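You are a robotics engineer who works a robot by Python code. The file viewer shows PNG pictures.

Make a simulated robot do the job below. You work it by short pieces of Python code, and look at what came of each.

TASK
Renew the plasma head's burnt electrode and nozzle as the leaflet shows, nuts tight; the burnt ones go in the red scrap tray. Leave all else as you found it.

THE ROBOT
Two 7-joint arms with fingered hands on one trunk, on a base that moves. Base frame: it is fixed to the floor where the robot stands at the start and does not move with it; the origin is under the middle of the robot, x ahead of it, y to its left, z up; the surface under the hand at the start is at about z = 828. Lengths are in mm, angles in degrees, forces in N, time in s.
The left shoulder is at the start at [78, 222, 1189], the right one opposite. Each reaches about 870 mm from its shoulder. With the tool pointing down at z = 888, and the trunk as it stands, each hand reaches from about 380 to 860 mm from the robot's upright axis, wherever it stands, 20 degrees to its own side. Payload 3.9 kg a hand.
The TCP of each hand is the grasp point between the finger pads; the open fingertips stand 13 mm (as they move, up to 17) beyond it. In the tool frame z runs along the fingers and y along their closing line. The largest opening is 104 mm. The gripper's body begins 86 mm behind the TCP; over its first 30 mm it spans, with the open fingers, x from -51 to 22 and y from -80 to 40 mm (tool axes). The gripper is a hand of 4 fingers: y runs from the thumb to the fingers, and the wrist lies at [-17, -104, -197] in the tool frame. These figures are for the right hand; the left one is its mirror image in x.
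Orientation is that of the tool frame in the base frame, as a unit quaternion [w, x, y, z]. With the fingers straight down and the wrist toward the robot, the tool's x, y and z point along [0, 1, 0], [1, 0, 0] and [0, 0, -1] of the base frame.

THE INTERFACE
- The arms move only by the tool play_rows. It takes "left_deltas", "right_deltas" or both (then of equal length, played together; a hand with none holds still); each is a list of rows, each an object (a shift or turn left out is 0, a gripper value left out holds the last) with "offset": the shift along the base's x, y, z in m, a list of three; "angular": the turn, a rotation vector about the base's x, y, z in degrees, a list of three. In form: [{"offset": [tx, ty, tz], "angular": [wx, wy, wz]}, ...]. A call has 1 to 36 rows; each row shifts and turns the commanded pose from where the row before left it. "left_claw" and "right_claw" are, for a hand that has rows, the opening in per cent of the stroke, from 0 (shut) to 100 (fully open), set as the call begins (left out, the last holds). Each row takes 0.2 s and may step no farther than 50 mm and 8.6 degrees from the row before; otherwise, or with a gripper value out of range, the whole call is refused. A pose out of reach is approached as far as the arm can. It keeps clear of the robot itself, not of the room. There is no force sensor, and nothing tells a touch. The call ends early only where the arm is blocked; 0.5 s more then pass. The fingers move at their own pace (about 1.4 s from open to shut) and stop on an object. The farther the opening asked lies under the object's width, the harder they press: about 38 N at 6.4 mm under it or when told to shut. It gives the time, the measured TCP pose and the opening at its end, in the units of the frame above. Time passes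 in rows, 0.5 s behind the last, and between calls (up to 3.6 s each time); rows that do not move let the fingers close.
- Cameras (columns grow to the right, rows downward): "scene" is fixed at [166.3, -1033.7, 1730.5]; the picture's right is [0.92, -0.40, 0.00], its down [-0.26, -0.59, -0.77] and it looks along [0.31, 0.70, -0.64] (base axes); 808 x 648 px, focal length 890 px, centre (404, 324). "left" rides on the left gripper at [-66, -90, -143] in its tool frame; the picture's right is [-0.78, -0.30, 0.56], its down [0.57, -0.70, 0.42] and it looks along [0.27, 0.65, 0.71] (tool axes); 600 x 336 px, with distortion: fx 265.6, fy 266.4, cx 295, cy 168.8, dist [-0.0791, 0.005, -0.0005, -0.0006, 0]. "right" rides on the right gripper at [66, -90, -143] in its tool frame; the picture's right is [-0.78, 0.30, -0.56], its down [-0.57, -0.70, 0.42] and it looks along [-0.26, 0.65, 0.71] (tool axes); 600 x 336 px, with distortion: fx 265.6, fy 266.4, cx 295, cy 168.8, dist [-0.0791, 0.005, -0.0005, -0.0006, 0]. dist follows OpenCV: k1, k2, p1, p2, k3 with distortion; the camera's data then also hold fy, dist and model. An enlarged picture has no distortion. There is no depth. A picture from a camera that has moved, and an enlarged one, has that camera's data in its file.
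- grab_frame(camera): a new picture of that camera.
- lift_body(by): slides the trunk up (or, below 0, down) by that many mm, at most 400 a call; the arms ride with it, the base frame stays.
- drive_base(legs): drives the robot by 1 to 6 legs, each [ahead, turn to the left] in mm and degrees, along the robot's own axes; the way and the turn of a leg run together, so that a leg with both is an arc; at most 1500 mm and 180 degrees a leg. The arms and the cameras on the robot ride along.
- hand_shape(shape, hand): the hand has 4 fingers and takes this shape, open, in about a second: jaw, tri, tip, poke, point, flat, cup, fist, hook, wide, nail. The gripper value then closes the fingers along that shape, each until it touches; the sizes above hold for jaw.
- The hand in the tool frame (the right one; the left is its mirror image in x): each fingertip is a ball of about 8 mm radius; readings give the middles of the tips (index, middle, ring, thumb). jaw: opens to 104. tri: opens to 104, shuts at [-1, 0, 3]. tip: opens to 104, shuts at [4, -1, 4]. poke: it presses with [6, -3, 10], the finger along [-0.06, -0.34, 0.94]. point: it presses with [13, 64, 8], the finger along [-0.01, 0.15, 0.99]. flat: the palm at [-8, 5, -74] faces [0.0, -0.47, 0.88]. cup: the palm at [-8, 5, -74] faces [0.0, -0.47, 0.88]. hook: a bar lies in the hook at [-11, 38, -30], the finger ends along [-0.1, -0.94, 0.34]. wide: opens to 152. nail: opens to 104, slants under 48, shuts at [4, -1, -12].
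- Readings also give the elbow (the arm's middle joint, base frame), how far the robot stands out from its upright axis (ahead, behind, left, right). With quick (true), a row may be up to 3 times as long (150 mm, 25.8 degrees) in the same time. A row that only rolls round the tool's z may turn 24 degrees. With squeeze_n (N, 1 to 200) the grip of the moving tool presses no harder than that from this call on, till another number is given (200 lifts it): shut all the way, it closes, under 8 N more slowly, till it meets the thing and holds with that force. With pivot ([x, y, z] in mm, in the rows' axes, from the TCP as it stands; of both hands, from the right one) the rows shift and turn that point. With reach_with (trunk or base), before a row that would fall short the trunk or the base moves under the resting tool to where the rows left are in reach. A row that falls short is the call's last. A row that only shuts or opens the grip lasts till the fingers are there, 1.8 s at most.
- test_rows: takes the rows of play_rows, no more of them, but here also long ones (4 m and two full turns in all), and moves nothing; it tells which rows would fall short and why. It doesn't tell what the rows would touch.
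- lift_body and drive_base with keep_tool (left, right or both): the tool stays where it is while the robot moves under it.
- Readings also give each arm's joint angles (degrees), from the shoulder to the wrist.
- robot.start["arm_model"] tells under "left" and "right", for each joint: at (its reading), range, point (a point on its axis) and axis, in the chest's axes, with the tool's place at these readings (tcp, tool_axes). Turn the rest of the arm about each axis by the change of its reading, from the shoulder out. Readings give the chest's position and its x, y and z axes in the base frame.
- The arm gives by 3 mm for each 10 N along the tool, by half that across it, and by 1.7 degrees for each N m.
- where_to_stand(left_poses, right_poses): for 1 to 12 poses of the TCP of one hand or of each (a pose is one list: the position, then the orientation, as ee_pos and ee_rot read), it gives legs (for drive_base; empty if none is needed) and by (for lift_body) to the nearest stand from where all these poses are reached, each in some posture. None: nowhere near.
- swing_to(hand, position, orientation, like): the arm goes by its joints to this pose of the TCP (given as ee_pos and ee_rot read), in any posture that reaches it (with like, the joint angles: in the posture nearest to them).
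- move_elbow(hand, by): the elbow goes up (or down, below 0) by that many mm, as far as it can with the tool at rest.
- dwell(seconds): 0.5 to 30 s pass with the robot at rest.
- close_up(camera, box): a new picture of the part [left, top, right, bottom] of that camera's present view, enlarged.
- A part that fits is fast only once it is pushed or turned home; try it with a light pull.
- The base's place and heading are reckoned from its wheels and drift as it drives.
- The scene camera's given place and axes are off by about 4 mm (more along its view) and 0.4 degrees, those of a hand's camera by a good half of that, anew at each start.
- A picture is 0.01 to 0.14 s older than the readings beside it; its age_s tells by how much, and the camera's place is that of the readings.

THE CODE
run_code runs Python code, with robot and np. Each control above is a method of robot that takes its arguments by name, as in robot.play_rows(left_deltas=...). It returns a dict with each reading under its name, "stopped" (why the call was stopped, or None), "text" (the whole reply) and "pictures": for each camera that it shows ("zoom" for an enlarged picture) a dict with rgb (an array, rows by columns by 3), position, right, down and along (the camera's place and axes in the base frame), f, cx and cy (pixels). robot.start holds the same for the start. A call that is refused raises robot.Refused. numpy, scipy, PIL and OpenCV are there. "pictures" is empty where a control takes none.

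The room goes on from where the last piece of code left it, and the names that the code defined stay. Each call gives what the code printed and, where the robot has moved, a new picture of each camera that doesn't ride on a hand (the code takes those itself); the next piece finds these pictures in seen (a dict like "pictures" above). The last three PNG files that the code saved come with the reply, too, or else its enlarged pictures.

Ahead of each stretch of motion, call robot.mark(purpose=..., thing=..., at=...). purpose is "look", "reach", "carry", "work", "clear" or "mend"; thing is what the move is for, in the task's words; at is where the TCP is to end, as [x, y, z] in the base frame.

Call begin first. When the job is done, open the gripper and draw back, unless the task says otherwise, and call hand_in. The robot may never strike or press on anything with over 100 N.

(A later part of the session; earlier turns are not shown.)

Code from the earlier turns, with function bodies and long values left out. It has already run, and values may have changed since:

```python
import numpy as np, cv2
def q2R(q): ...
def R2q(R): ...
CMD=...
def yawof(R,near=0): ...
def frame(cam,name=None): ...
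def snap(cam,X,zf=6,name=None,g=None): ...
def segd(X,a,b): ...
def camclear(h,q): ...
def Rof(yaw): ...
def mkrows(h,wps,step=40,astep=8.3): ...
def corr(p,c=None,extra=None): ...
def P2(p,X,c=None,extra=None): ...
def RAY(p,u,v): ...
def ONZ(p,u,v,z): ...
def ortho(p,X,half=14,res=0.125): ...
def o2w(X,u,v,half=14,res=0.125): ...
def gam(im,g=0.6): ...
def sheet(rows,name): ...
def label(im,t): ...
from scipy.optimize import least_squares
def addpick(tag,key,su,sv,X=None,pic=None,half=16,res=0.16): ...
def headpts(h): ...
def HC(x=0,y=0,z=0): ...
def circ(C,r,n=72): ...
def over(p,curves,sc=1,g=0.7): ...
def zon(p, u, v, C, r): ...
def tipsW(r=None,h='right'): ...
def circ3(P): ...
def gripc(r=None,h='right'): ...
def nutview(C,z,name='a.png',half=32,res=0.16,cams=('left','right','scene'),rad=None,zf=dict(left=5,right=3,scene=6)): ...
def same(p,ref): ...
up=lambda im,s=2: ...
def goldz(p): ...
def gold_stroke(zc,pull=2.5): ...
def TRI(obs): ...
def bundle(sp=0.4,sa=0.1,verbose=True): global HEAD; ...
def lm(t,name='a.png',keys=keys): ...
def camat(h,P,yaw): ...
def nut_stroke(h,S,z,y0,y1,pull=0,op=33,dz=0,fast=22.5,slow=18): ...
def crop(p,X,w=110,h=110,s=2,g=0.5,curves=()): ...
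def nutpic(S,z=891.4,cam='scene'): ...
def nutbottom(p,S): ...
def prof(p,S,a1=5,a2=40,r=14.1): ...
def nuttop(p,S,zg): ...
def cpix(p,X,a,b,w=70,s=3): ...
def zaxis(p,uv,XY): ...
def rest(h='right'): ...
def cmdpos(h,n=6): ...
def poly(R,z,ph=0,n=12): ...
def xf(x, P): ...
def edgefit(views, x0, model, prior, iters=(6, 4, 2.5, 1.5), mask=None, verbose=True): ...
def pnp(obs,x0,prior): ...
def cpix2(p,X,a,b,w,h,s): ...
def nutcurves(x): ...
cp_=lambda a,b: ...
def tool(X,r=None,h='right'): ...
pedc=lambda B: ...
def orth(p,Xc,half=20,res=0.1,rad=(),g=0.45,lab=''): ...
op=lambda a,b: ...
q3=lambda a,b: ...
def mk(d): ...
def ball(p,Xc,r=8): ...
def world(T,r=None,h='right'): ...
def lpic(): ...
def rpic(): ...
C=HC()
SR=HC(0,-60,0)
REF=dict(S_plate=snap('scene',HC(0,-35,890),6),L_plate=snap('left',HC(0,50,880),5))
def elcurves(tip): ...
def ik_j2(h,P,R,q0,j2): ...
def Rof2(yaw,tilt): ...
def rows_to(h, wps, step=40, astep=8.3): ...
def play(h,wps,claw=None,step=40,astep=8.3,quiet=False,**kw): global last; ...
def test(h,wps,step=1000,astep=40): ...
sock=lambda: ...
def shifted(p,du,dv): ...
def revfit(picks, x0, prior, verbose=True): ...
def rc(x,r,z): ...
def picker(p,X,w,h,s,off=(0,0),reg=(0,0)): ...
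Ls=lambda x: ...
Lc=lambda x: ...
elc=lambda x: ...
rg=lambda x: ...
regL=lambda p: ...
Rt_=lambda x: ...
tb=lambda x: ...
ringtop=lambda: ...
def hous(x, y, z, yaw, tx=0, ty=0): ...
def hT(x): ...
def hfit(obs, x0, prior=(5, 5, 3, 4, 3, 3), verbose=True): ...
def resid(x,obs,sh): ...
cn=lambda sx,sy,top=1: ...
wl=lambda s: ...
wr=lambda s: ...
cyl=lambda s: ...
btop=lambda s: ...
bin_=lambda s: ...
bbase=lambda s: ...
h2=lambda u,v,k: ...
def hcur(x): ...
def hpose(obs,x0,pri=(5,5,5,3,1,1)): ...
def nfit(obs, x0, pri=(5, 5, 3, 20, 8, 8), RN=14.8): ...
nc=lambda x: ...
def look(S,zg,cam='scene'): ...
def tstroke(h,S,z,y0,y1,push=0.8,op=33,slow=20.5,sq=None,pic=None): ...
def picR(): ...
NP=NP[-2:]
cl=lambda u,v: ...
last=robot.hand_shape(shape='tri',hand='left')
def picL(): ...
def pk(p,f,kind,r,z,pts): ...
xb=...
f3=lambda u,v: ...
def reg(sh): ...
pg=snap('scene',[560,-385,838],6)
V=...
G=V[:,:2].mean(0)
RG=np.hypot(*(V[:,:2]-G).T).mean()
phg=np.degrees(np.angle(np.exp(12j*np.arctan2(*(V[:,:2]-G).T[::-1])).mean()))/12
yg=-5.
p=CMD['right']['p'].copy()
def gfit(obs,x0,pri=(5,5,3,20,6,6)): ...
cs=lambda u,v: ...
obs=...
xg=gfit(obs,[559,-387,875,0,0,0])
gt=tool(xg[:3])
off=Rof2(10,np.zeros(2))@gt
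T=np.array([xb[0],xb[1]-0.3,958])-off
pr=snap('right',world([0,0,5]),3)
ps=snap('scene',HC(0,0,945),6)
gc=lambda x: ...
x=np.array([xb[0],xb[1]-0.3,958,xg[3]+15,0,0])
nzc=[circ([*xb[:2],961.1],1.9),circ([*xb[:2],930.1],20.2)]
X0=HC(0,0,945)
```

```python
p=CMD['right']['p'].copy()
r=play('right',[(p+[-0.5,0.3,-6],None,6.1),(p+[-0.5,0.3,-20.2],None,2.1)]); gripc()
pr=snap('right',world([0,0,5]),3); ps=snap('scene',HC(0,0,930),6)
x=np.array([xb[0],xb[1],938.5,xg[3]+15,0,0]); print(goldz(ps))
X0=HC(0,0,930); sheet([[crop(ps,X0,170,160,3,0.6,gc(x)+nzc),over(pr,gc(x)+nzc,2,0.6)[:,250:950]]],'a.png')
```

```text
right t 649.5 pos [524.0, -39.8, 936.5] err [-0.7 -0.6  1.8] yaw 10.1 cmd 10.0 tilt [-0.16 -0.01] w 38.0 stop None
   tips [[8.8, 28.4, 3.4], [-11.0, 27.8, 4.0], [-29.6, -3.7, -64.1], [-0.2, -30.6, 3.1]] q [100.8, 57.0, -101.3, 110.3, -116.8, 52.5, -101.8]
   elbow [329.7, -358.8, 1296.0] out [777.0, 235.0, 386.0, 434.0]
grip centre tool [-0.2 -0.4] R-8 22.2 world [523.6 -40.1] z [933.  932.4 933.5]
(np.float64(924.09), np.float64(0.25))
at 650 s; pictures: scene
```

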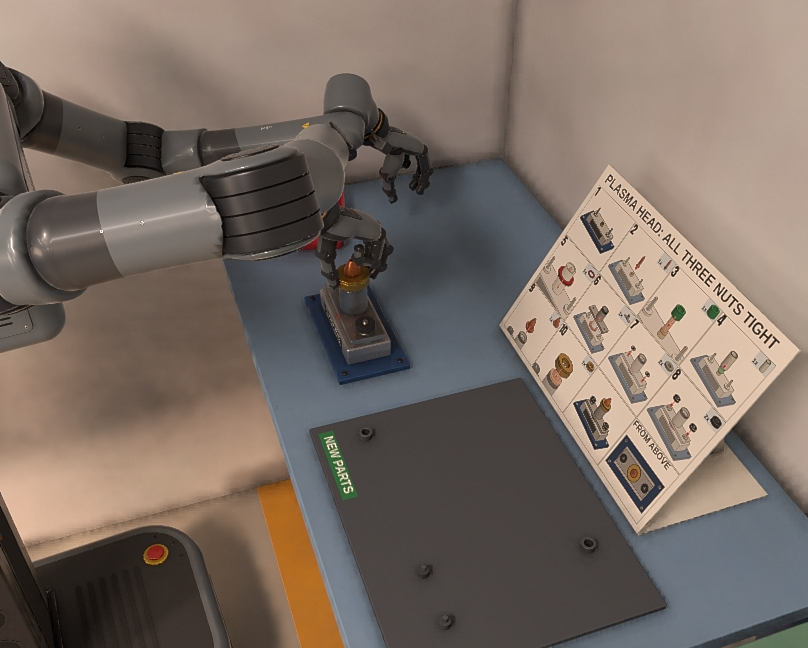

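View /workdir/runs/start0/a.png

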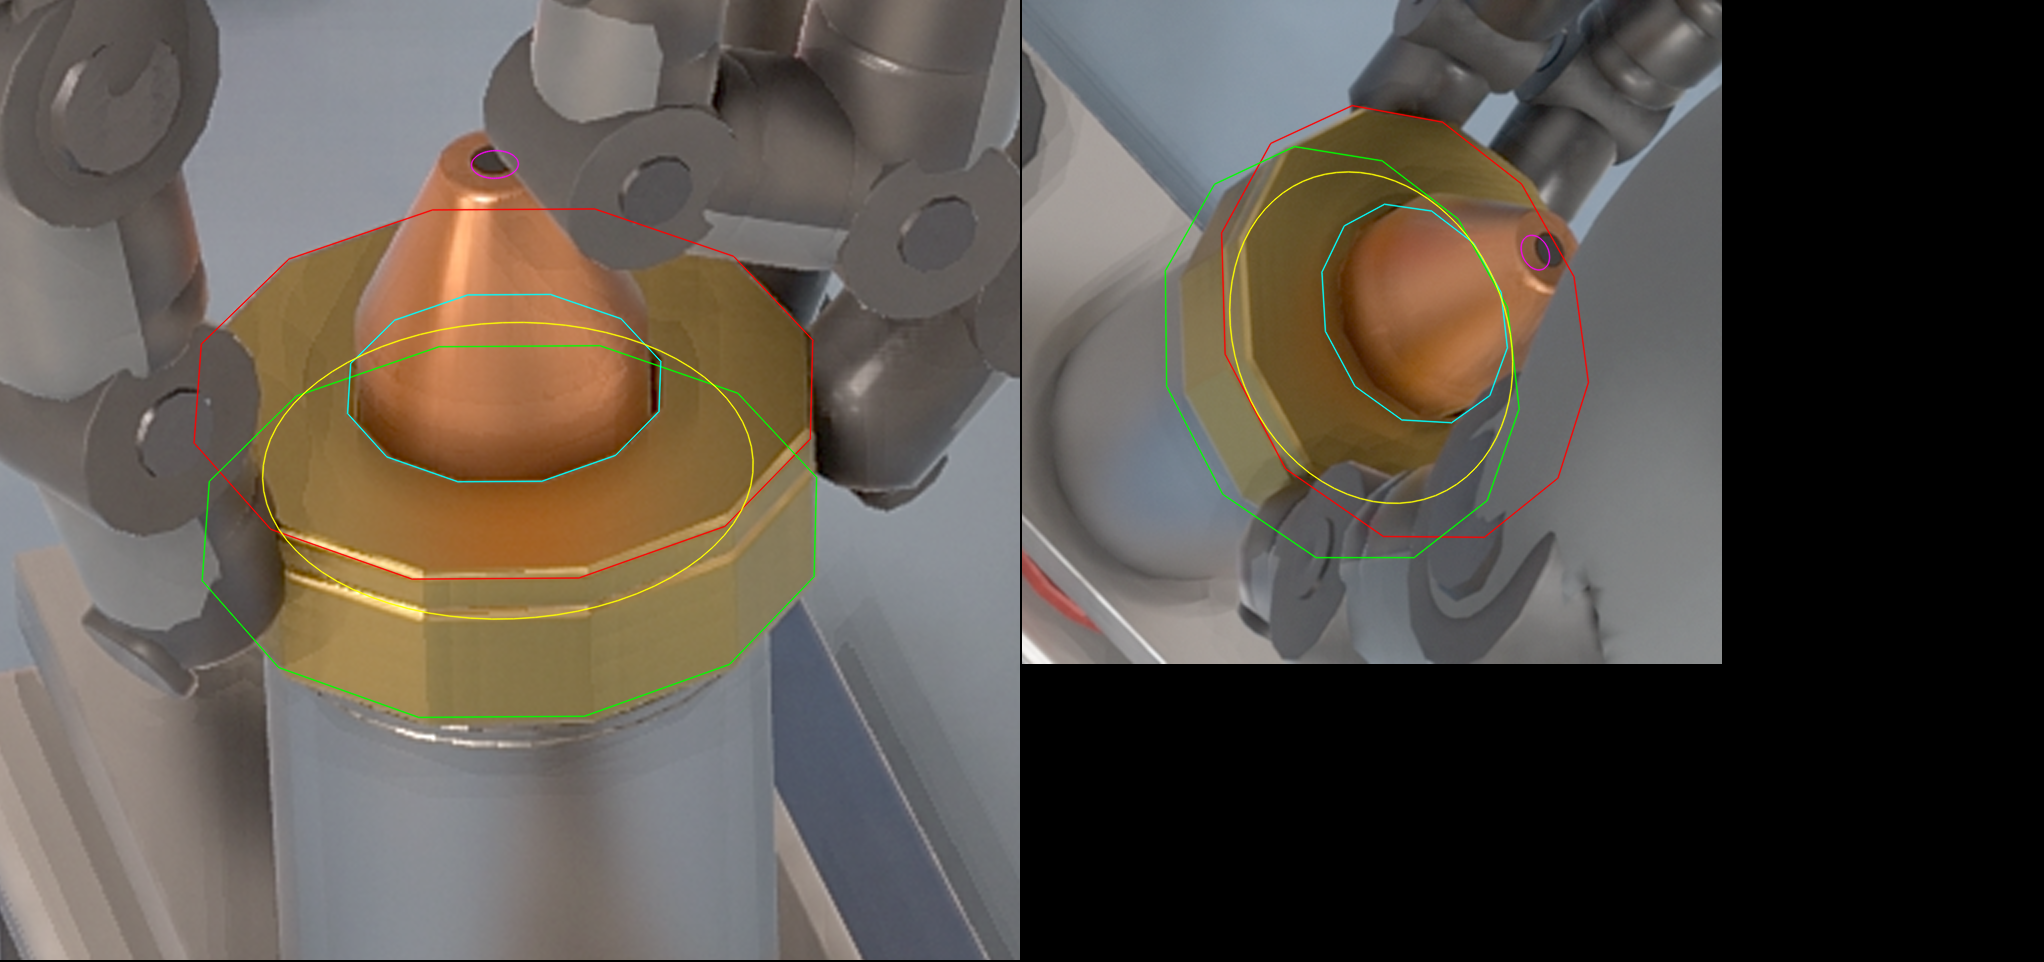

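```python
robot.mark(purpose='work',thing='brass cap nut',at=[524.2,-39.6,929.5])
CG=np.array([524.2,-39.6]); p=CMD['right']['p'].copy()
r=play('right',[([*CG,p[2]-0.6],2),(None,-290,40,15)]); gripc()
GP=[]
def picG():
    ps=snap('scene',HC(0,0,928),6); GP.append(ps); print('bottom',goldz(ps))
picG(); pr=snap('right',HC(0,0,935),3)
sheet([[crop(GP[-1],HC(0,0,930),170,160,2,0.6,[]),over(pr,[],1.5,0.6)]],'a.png')
```

```text
right t 654.3 pos [523.2, -39.5, 934.9] err [-1.   0.1  0.8] yaw -289.8 cmd -290.0 tilt [0.02 0.11] w 37.8 stop None
   tips [[8.8, 28.4, 3.4], [-11.0, 27.8, 4.0], [-29.6, -3.7, -64.1], [-1.2, -31.0, 3.4]] q [91.1, 63.2, -105.2, 98.6, -53.4, 30.0, 139.2]
   elbow [313.8, -396.6, 1260.0] out [777.0, 235.0, 386.0, 478.0]
grip centre tool [-0.2 -0.6] R-8 22.4 world [523.2 -40.2] z [931.6 931.  931.4]
bottom (np.float64(908.0), np.float64(0.0))
at 654 s; pictures: scene, a.png
```

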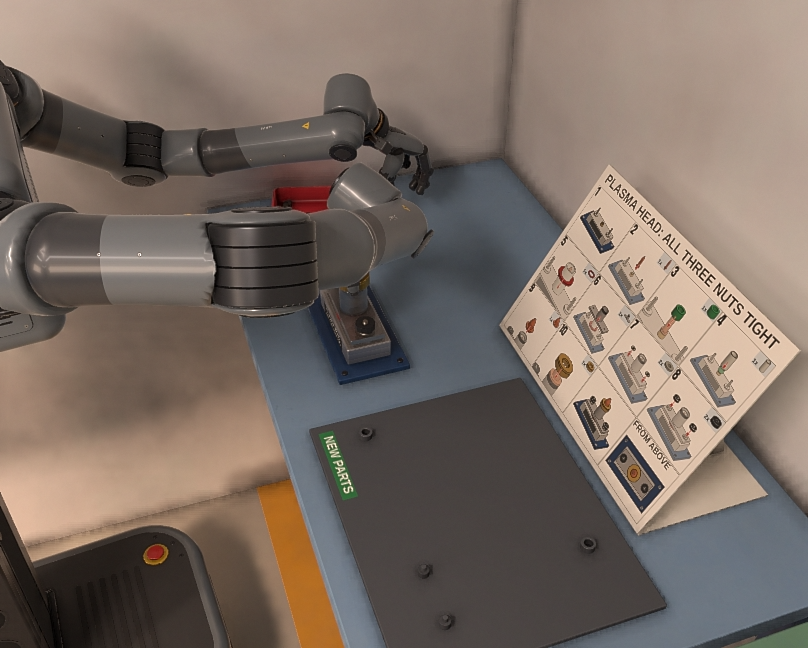

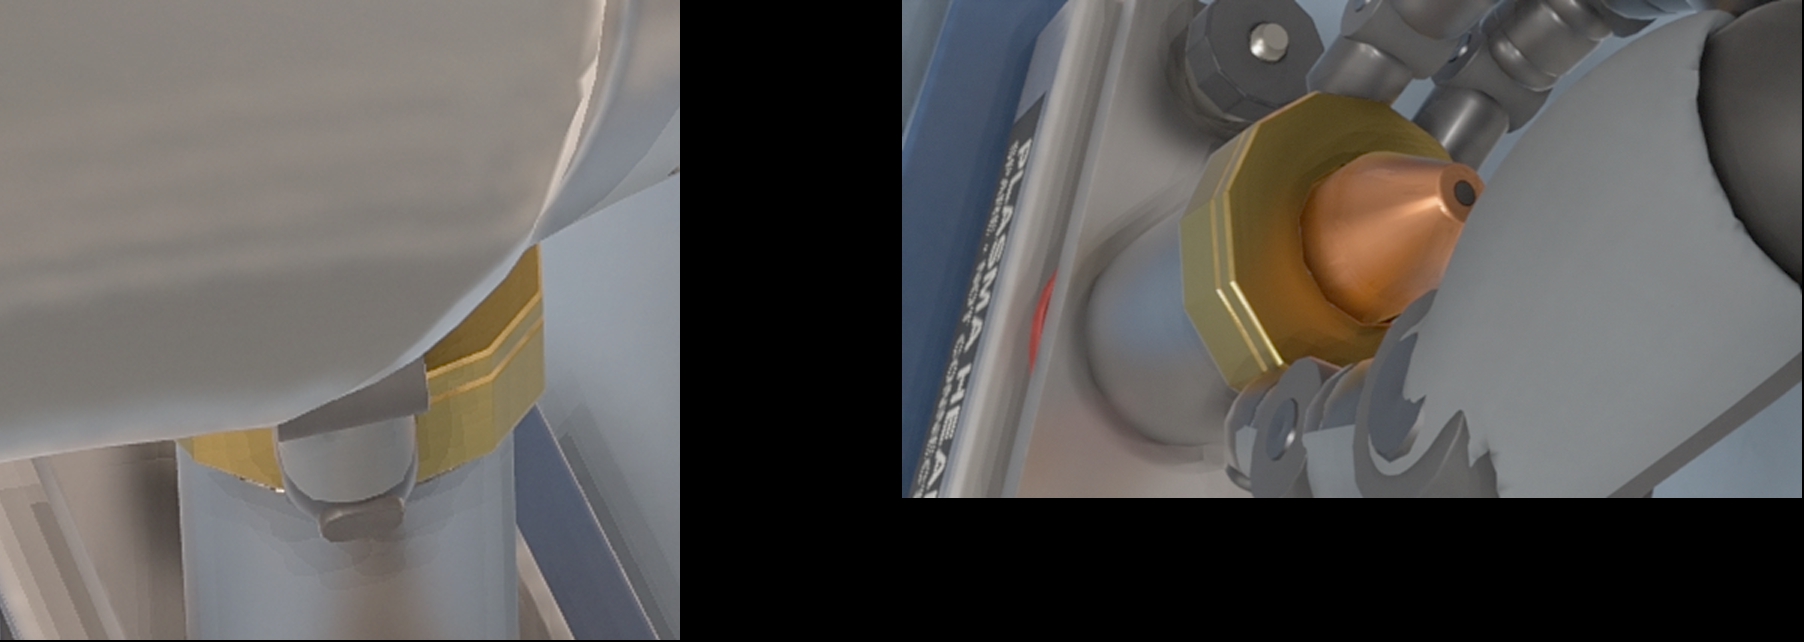

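```python
def gback(z):
    play('right',[(None,None),([*CG,z],CMD['right']['yaw']+8),(None,10,40,22.5)],claw=65,quiet=True); picG()
def gturn(y1=-290,dz=-0.8,slow=15,sq=200):
    p=CMD['right']['p'].copy()
    r=play('right',[(None,None),(p+[0,0,dz],2),(None,y1,40,slow)],claw=0,squeeze_n=sq); gripc(); return r
gback(932.3)
sheet([[crop(GP[-1],HC(0,0,930),170,160,3,0.6,gc(x))]],'a.png')
if goldz(GP[-1])[0]<923.6: gturn(); gback(931)
```

```text
bottom (np.float64(922.79), np.float64(0.3))
right t 664.8 pos [523.8, -39.5, 931.2] err [-0.4  0.1 -0.3] yaw -290.4 cmd -290.0 tilt [-0.11  0.02] w 33.7 stop None
   tips [[8.7, 28.1, 4.2], [-11.3, 28.2, 3.9], [-30.1, -4.1, -63.0], [-2.3, -29.7, 2.7]] q [89.8, 63.1, -103.9, 98.4, -55.1, 30.1, 140.5]
   elbow [313.9, -401.3, 1253.9] out [777.0, 235.0, 388.0, 479.0]
grip centre tool [-1.4  0.1] R-8 21.8 world [525.2 -39.9] z [927.  927.3 928.5]
bottom (np.float64(921.61), np.float64(0.19))
at 669 s; pictures: scene, a.png
```

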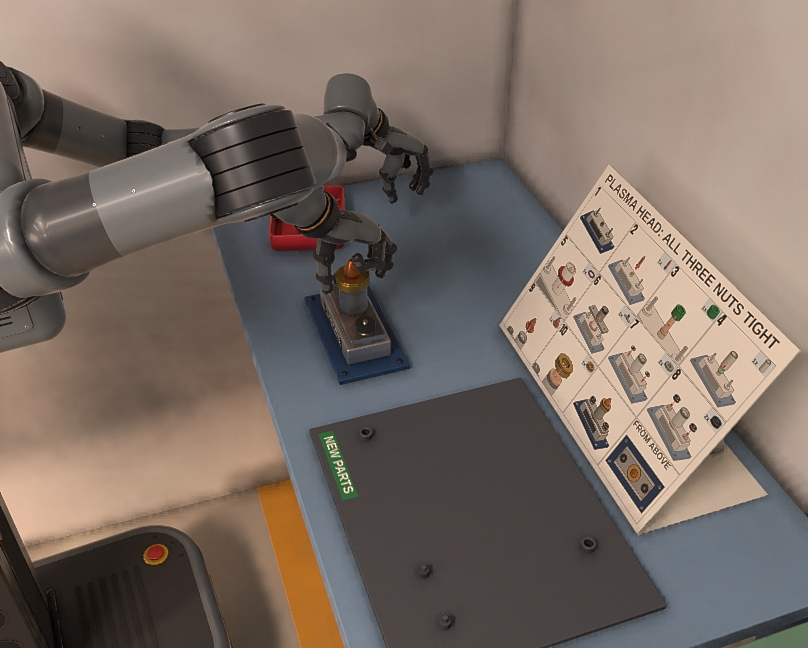

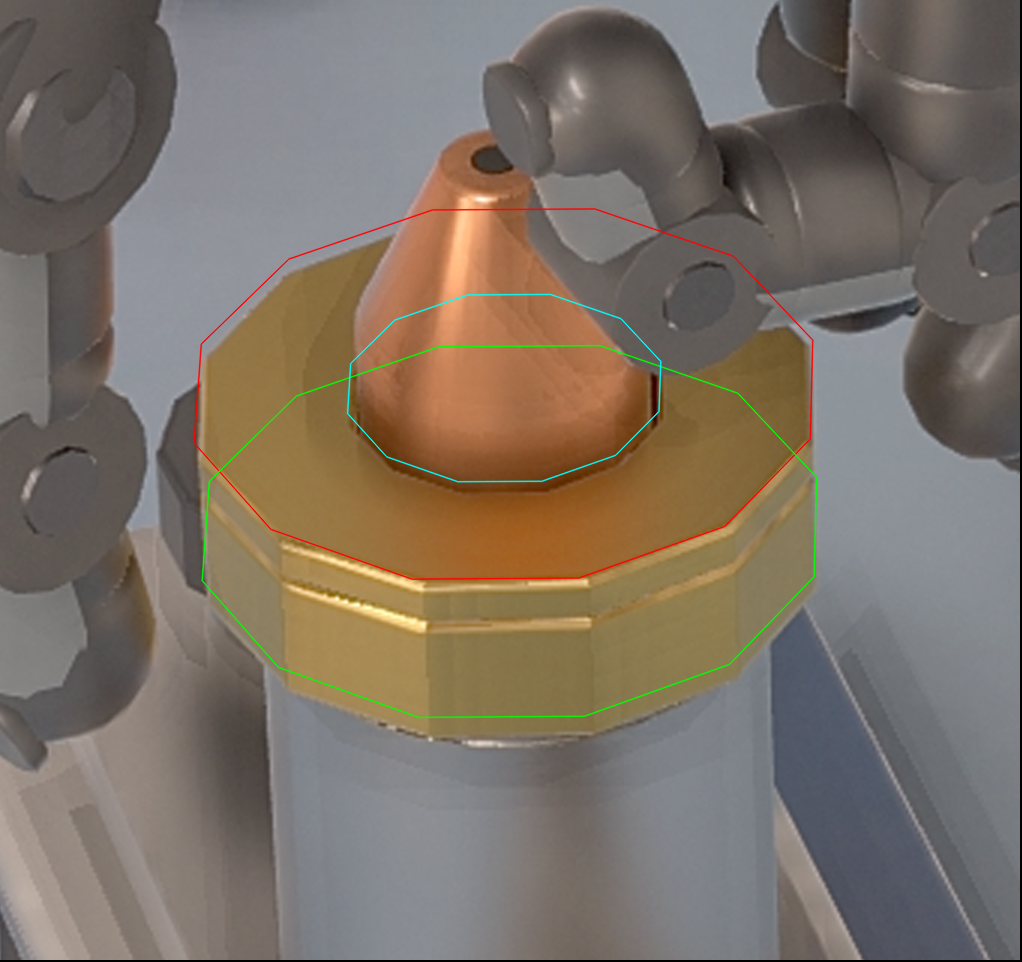

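```python
def res(r):
    T=np.array(r['right_fingertips']); e=np.array(r['right_ee_pos'])-CMD['right']['p']; lag=yawof(q2R(r['right_ee_rot']),CMD['right']['yaw'])-CMD['right']['yaw']
    return lag>1.0 or np.hypot(*e[:2])>4 or abs(T[3,0])>5
r=gturn(-290,slow=14)
print(res(r))
if not res(r):
    gback(929.8); sheet([[crop(GP[-1],HC(0,0,930),170,160,3,0.6,gc(x))]],'a.png')
```

```text
right t 675.8 pos [524.4, -40.4, 929.9] err [ 0.2 -0.8 -0.3] yaw -289.8 cmd -290.0 tilt [ 0.09 -0.13] w 33.3 stop None
   tips [[9.3, 28.0, 4.5], [-10.1, 27.0, 3.8], [-30.5, -5.1, -63.4], [0.0, -30.1, 2.9]] q [87.8, 63.4, -100.9, 98.0, -57.2, 32.0, 141.2]
   elbow [313.0, -402.5, 1249.2] out [777.0, 235.0, 388.0, 481.0]
grip centre tool [ 1.  -0.5] R-8 21.6 world [523.3 -40.5] z [925.3 926.1 927. ]
False
bottom (np.float64(920.37), np.float64(0.21))
at 680 s; pictures: scene, a.png
```

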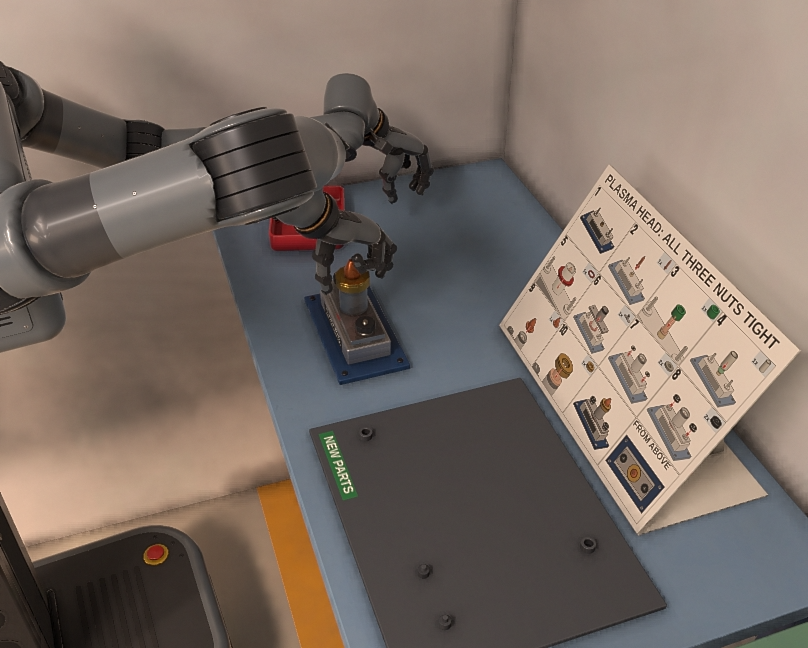

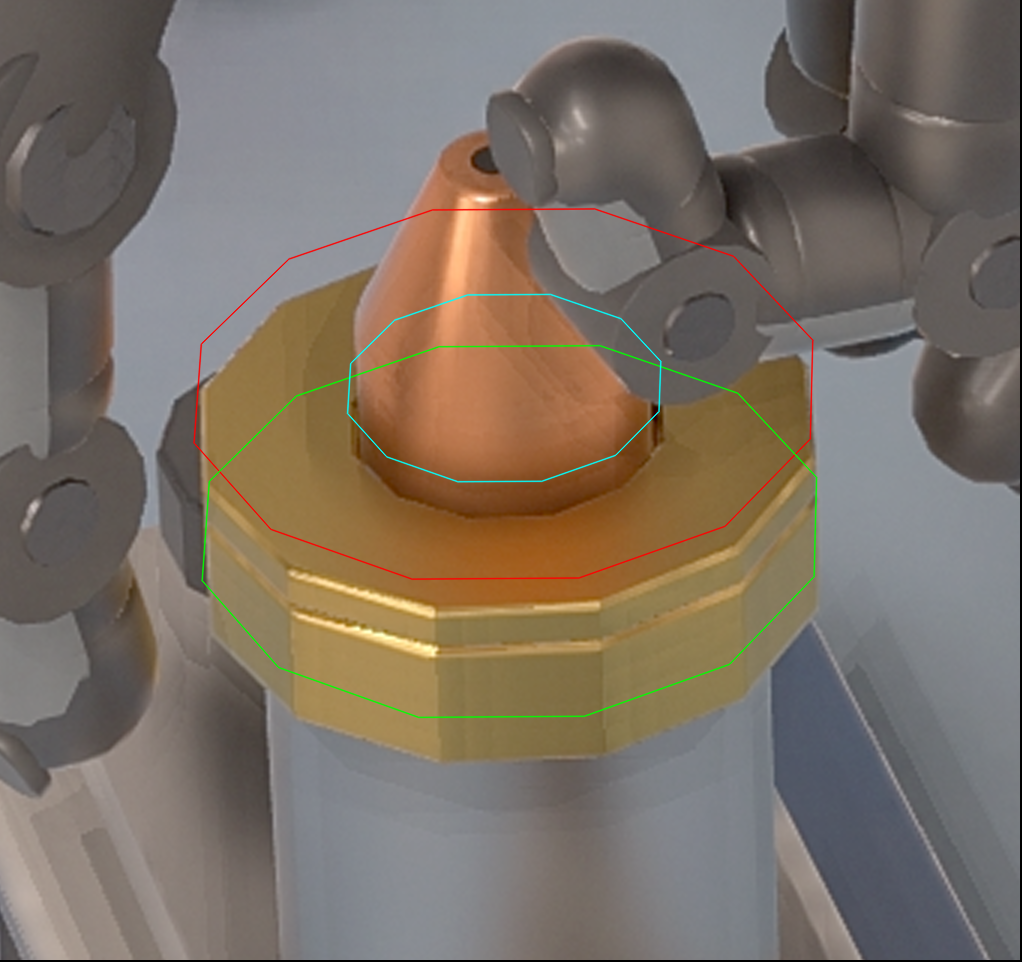

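```python
r=gturn(-110,dz=-0.4,slow=14)
while not res(r) and CMD['right']['yaw']>-289:
    r=play('right',[(None,CMD['right']['yaw']-45,40,11.3)]); gripc()
print(res(r),CMD['right']['yaw'])
pr=snap('right',HC(0,0,930),3); GR=[pr]; ps=snap('scene',HC(0,0,920),6)
sheet([[over(ps,[],1,0.6),over(pr,[],1.5,0.6)]],'a.png')
```

```text
right t 684.1 pos [523.4, -41.3, 929.5] err [-0.8 -1.7  0.1] yaw -110.3 cmd -110.0 tilt [-0.02 -0.11] w 35.5 stop None
   tips [[8.7, 29.7, 4.2], [-11.3, 29.2, 4.5], [-29.5, -4.3, -64.5], [-1.1, -28.2, 2.9]] q [98.1, 23.9, -102.0, 63.5, -78.0, 105.6, -16.4]
   elbow [378.0, -210.5, 1242.5] out [777.0, 235.0, 388.0, 293.0]
grip centre tool [-0.6  1.5] R-8 21.7 world [522.3 -42.5] z [925.4 925.1 926.5]
right t 685.4 pos [525.1, -40.4, 930.1] err [ 0.9 -0.8  0.7] yaw -154.9 cmd -155.0 tilt [ 0.1  -0.06] w 36.4 stop None
   tips [[8.7, 29.7, 4.2], [-10.4, 27.6, 3.6], [-30.1, -3.9, -64.6], [1.7, -29.5, 2.6]] q [92.4, 23.6, -101.7, 50.6, -58.4, 107.0, 15.2]
   elbow [377.6, -215.7, 1215.3] out [777.0, 235.0, 388.0, 299.0]
grip centre tool [2.3 0.4] R-8 22.0 world [525.7 -42.6] z [925.9 926.5 927.5]
right t 686.7 pos [524.8, -40.5, 930.2] err [ 0.6 -0.9  0.8] yaw -200.0 cmd -200.0 tilt [0.03 0.16] w 36.4 stop None
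   tips [[8.7, 29.7, 4.2], [-10.4, 27.6, 3.6], [-30.1, -3.9, -64.6], [-0.5, -29.9, 3.8]] q [85.5, 34.6, -95.5, 57.3, -45.9, 93.0, 52.4]
   elbow [372.4, -283.7, 1200.6] out [777.0, 235.0, 388.0, 360.0]
grip centre tool [2.3 0.2] R-8 22.2 world [523.9 -42.6] z [926.  926.6 926.4]
right t 688.1 pos [524.3, -39.3, 930.2] err [0.1 0.3 0.8] yaw -243.7 cmd -245.0 tilt [0.09 0.14] w 32.2 stop None
   tips [[9.7, 27.2, 3.8], [-10.4, 27.6, 3.6], [-30.1, -3.9, -64.6], [-7.2, -29.7, 3.1]] q [82.9, 51.0, -94.9, 77.9, -40.6, 64.0, 87.9]
   elbow [346.0, -359.0, 1211.5] out [777.0, 235.0, 388.0, 437.0]
grip centre tool [-0.9 -0.6] R-8 21.8 world [525.4 -39.4] z [926.4 926.7 927.1]
True -245
at 688 s; pictures: scene, a.png
```

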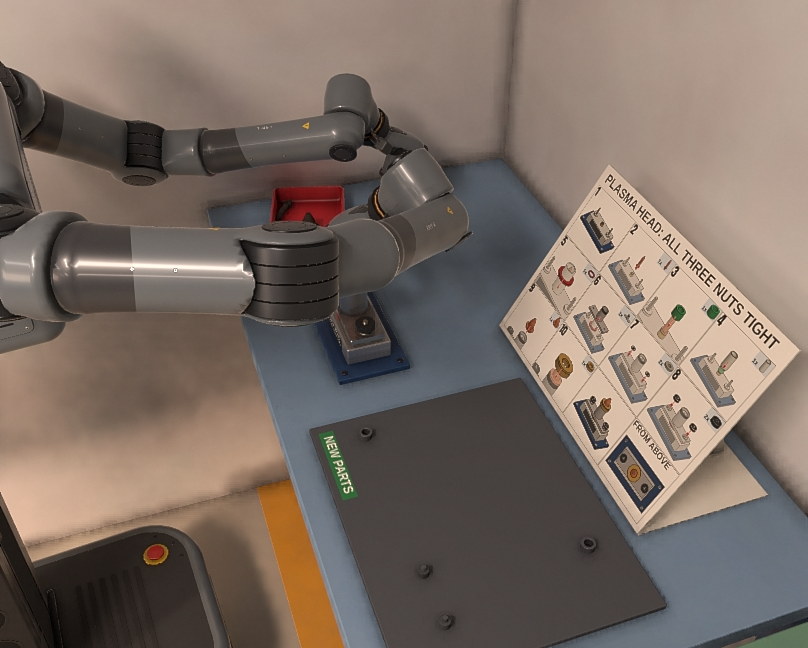

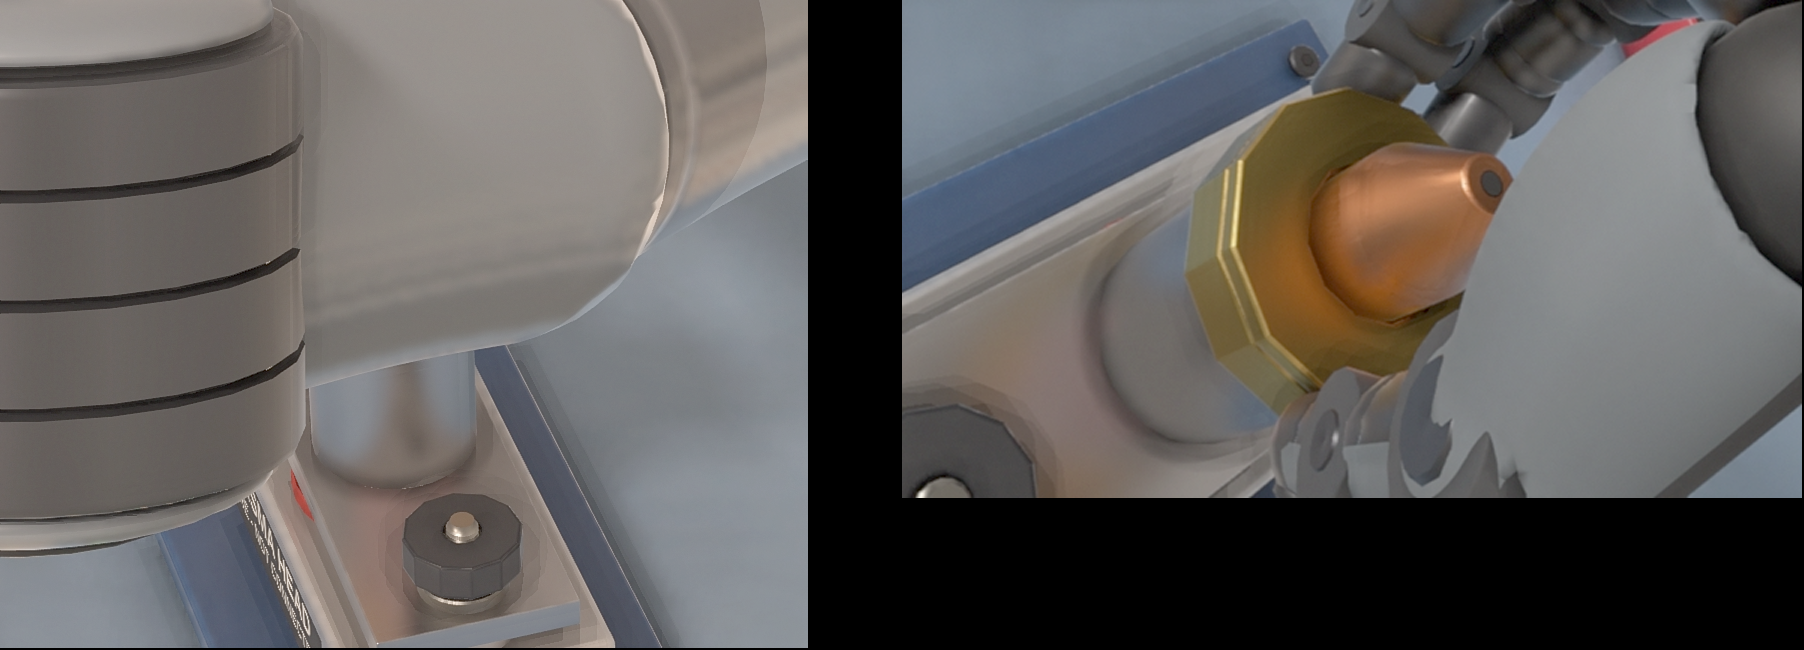

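```python
r=play('right',[(None,-285,40,8)]); gripc()
pr=snap('right',HC(0,0,930),3); GR.append(pr)
sheet([[over(q,[],2.5,0.6)[:,300:1300] for q in GR]],'a.png')
```

```text
right t 689.6 pos [534.3, -40.1, 928.5] err [10.1 -0.5 -0.9] yaw -285.2 cmd -285.0 tilt [0.2  0.67] w 28.9 stop None
   tips [[9.7, 27.2, 3.8], [-12.2, 20.4, 2.0], [-30.1, -3.9, -64.6], [-13.8, -20.1, 0.2]] q [87.9, 62.3, -102.4, 95.6, -49.2, 32.9, 129.6]
   elbow [314.0, -398.8, 1248.1] out [780.0, 235.0, 389.0, 477.0]
grip centre tool [ 6.3 -0.6] R-8 20.0 world [528. -39.] z [925.  926.8 928.1]
at 690 s; pictures: scene
```

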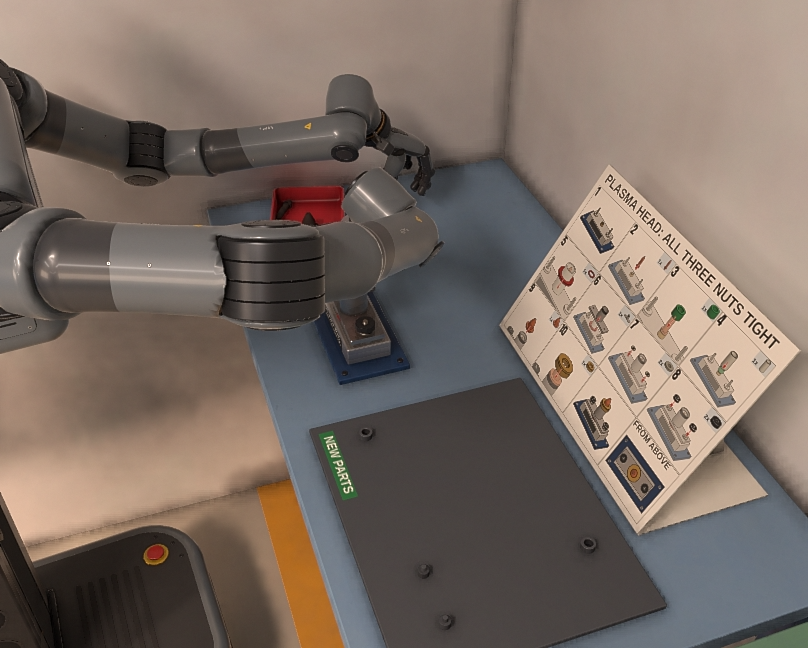

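View /workdir/runs/start0/a.png

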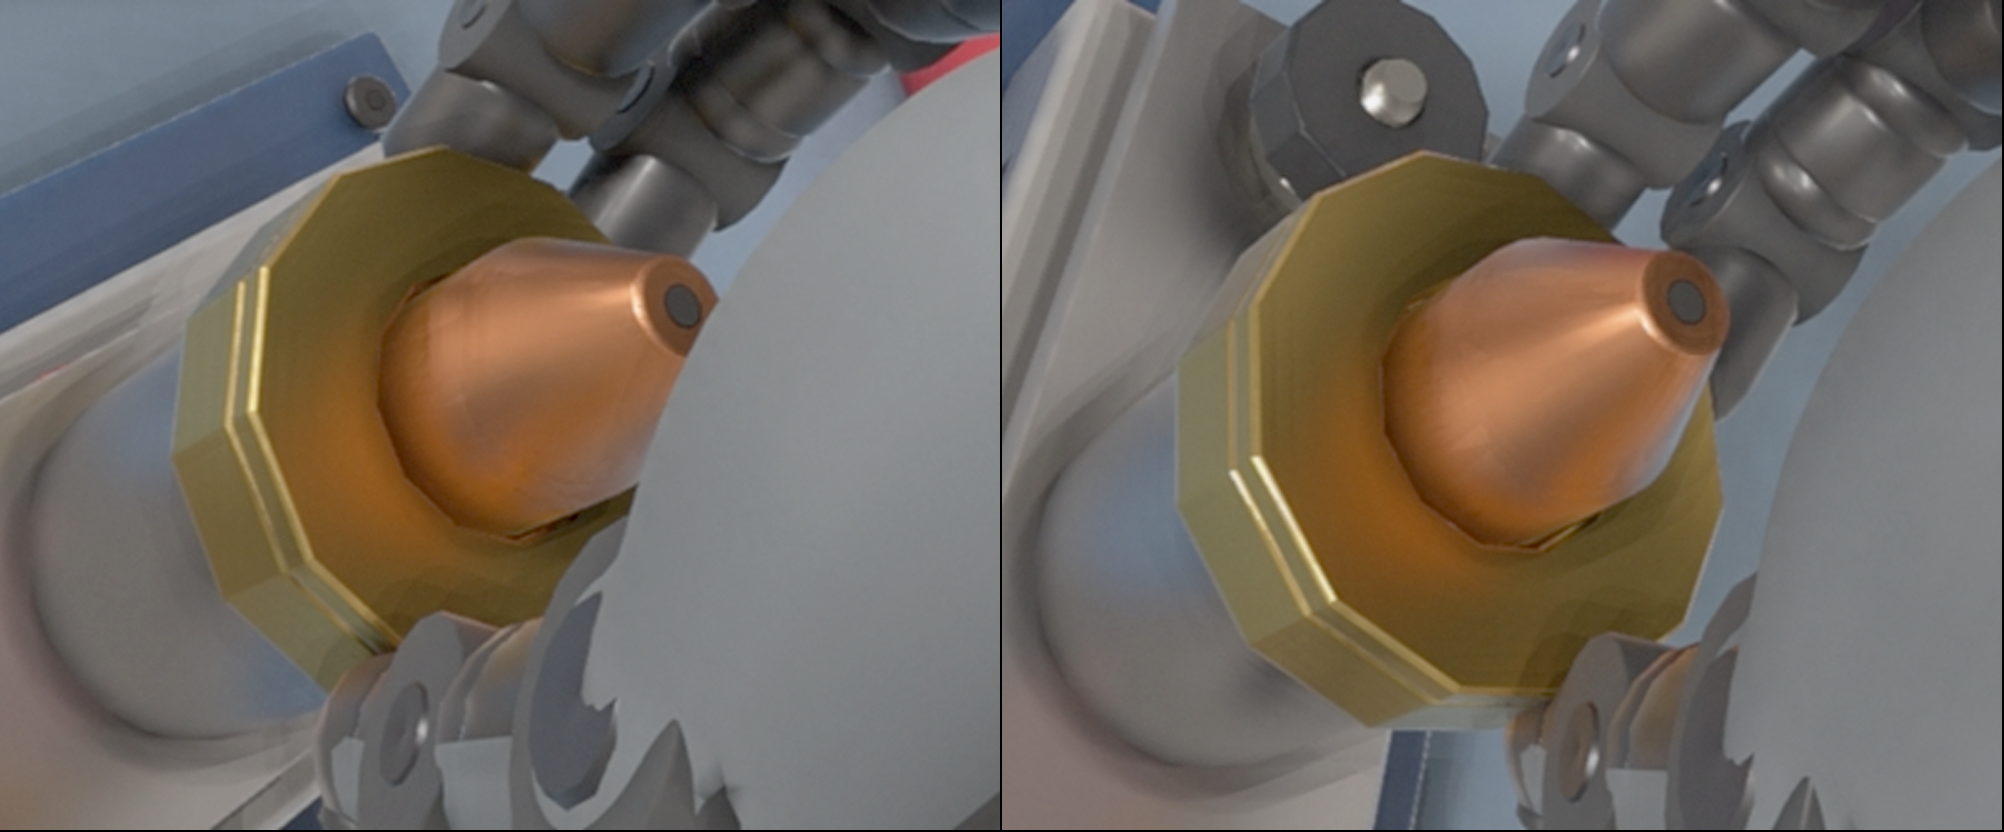

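```python
robot.mark(purpose='clear',thing='brass cap nut',at=[490,-90,1060])
p=CMD['right']['p'].copy()
wp=[(None,None),(None,None),(None,None),([p[0],p[1],950],None,21),([p[0],p[1],990],-280,40),([490,-90,1060],-262,33)]
test('right',wp,40,8.3)
r=play('right',wp,claw=75)
pf=snap('scene',HC(0,0,905),6,'a.png'); print(goldz(pf),nuttop(pf,SR,891))
pt=snap('scene',[555,270,850],6,'b.png'); pr=frame('right','c.png')
```

```text
8 every row is in reach
right fingertips at the last pose, as now bent (base frame): [[477.0, -63.0, 1056.0], [498.0, -67.0, 1058.0], [520.0, -89.0, 1124.0], [507.0, -109.0, 1060.0]]
right t 692.8 pos [492.5, -88.3, 1059.8] err [ 2.5  1.7 -0.2] yaw -261.9 cmd -262.0 tilt [-0.11 -0.12] w 78.0 stop None
   tips [[10.0, 46.6, 4.1], [-11.8, 47.1, 4.1], [-30.6, -7.3, -53.8], [0.3, -47.8, 3.5]] q [94.9, 73.3, -94.6, 98.0, -38.9, 61.4, 109.3]
   elbow [276.5, -427.2, 1285.7] out [777.0, 235.0, 388.0, 504.0]
(np.float64(919.58), np.float64(0.19)) 890.2
at 693 s; pictures: scene, a.png, b.png, c.png
```

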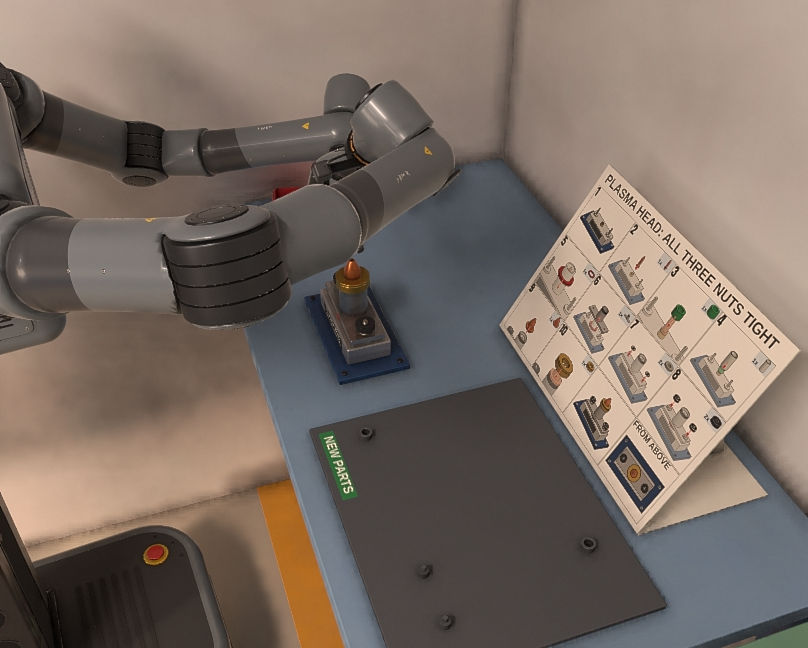

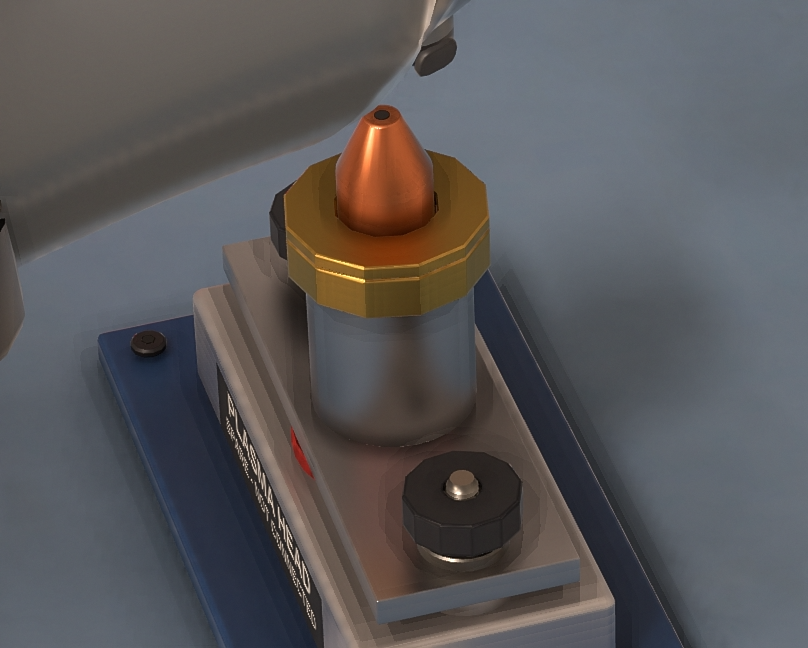

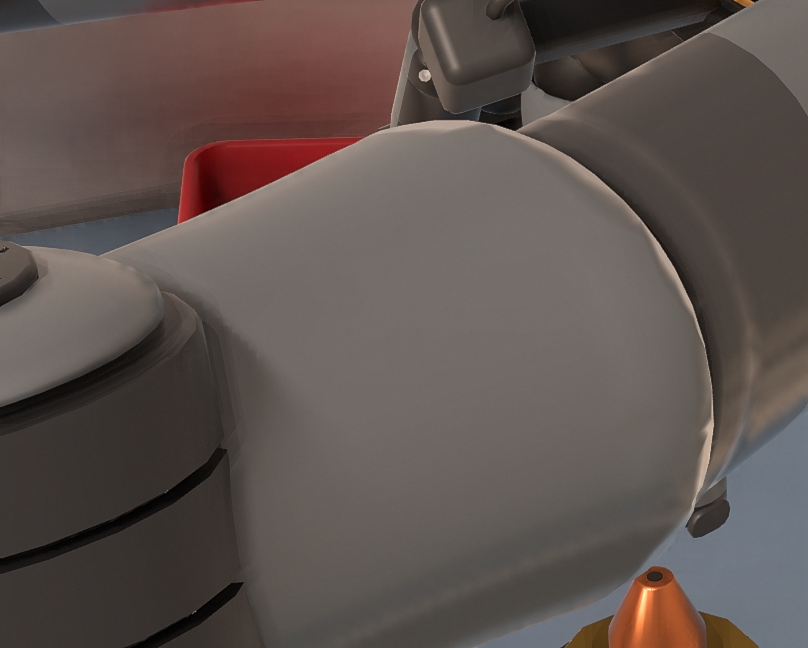

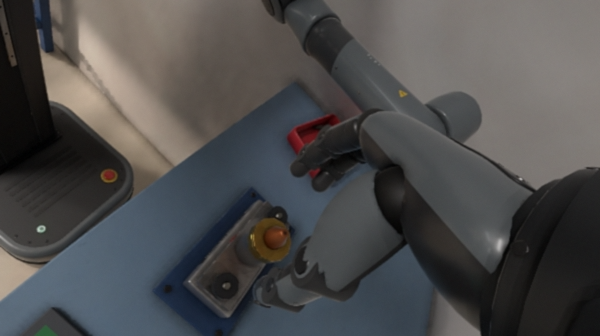

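```python
s0=dict(robot.start['pictures']['scene']); s0['cam']='scene'; s1=frame('scene')
sheet([[over(s0,[],1,0.7),over(s1,[],1,0.7)]],'a.png')
ph2=snap('right',HC(0,0,890),3.5); pt2=snap('right',[555,270,835],4)
sheet([[crop(REF['S_noz'],[SR[0],SR[1],888],80,80,3,0.45,[]),crop(pf,[SR[0],SR[1],888],80,80,3,0.45,[]),crop(NP[-2],[SR[0],SR[1],888],80,80,3,0.45,[])],[over(ph2,[],1,0.6),over(pt2,[],1,0.6)]],'b.png')
import glob,os
fs=sorted(glob.glob('/workdir/runs/start0/*zoom*.png'),key=os.path.getmtime)[:12]; print(fs)
print(last['text'])
```

```text
[]
t: 692.8
left_ee_pos: [715.6, 200.0, 892.4]
left_ee_rot: [-0.001, 0.609, 0.793, 0.002]
left_grip_width: 38.4
left_shape: tri
left_fingertips: [[-8.7, 26.9, 4.2], [10.8, 27.2, 3.9], [30.2, -6.6, -53.5], [0.1, -27.9, 3.4]]
left_joint angles: [41.1, 26.0, -29.1, 79.5, 14.9, -77.8, 48.0]
left_elbow: [294.1, 308.7, 1005.4]
right_ee_pos: [492.5, -88.3, 1059.8]
right_ee_rot: [-0.001, -0.071, 0.997, -0.001]
right_grip_width: 78.0
right_shape: tri
right_fingertips: [[10.0, 46.6, 4.1], [-11.8, 47.1, 4.1], [-30.6, -7.3, -53.8], [0.3, -47.8, 3.5]]
right_joint angles: [94.9, 73.3, -94.6, 98.0, -38.9, 61.4, 109.3]
right_elbow: [276.5, -427.2, 1285.7]
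right joints allow a turn about the tool's z of: [50.0, -300.0]
trunk travel left (down, up): [-639.0, 301.0]
robot x, y, heading: [1.0, -2.1, -0.1]
stands out: [777.0, 235.0, 388.0, 504.0]
chest position: [1.0, 1.0, 1185.6]
chest axes: [[1.0, -0.0001, -0.0006], [0.0, 1.0, -0.0001], [0.0006, 0.0001, 1.0]]
at 693 s; pictures: a.png, b.png
```

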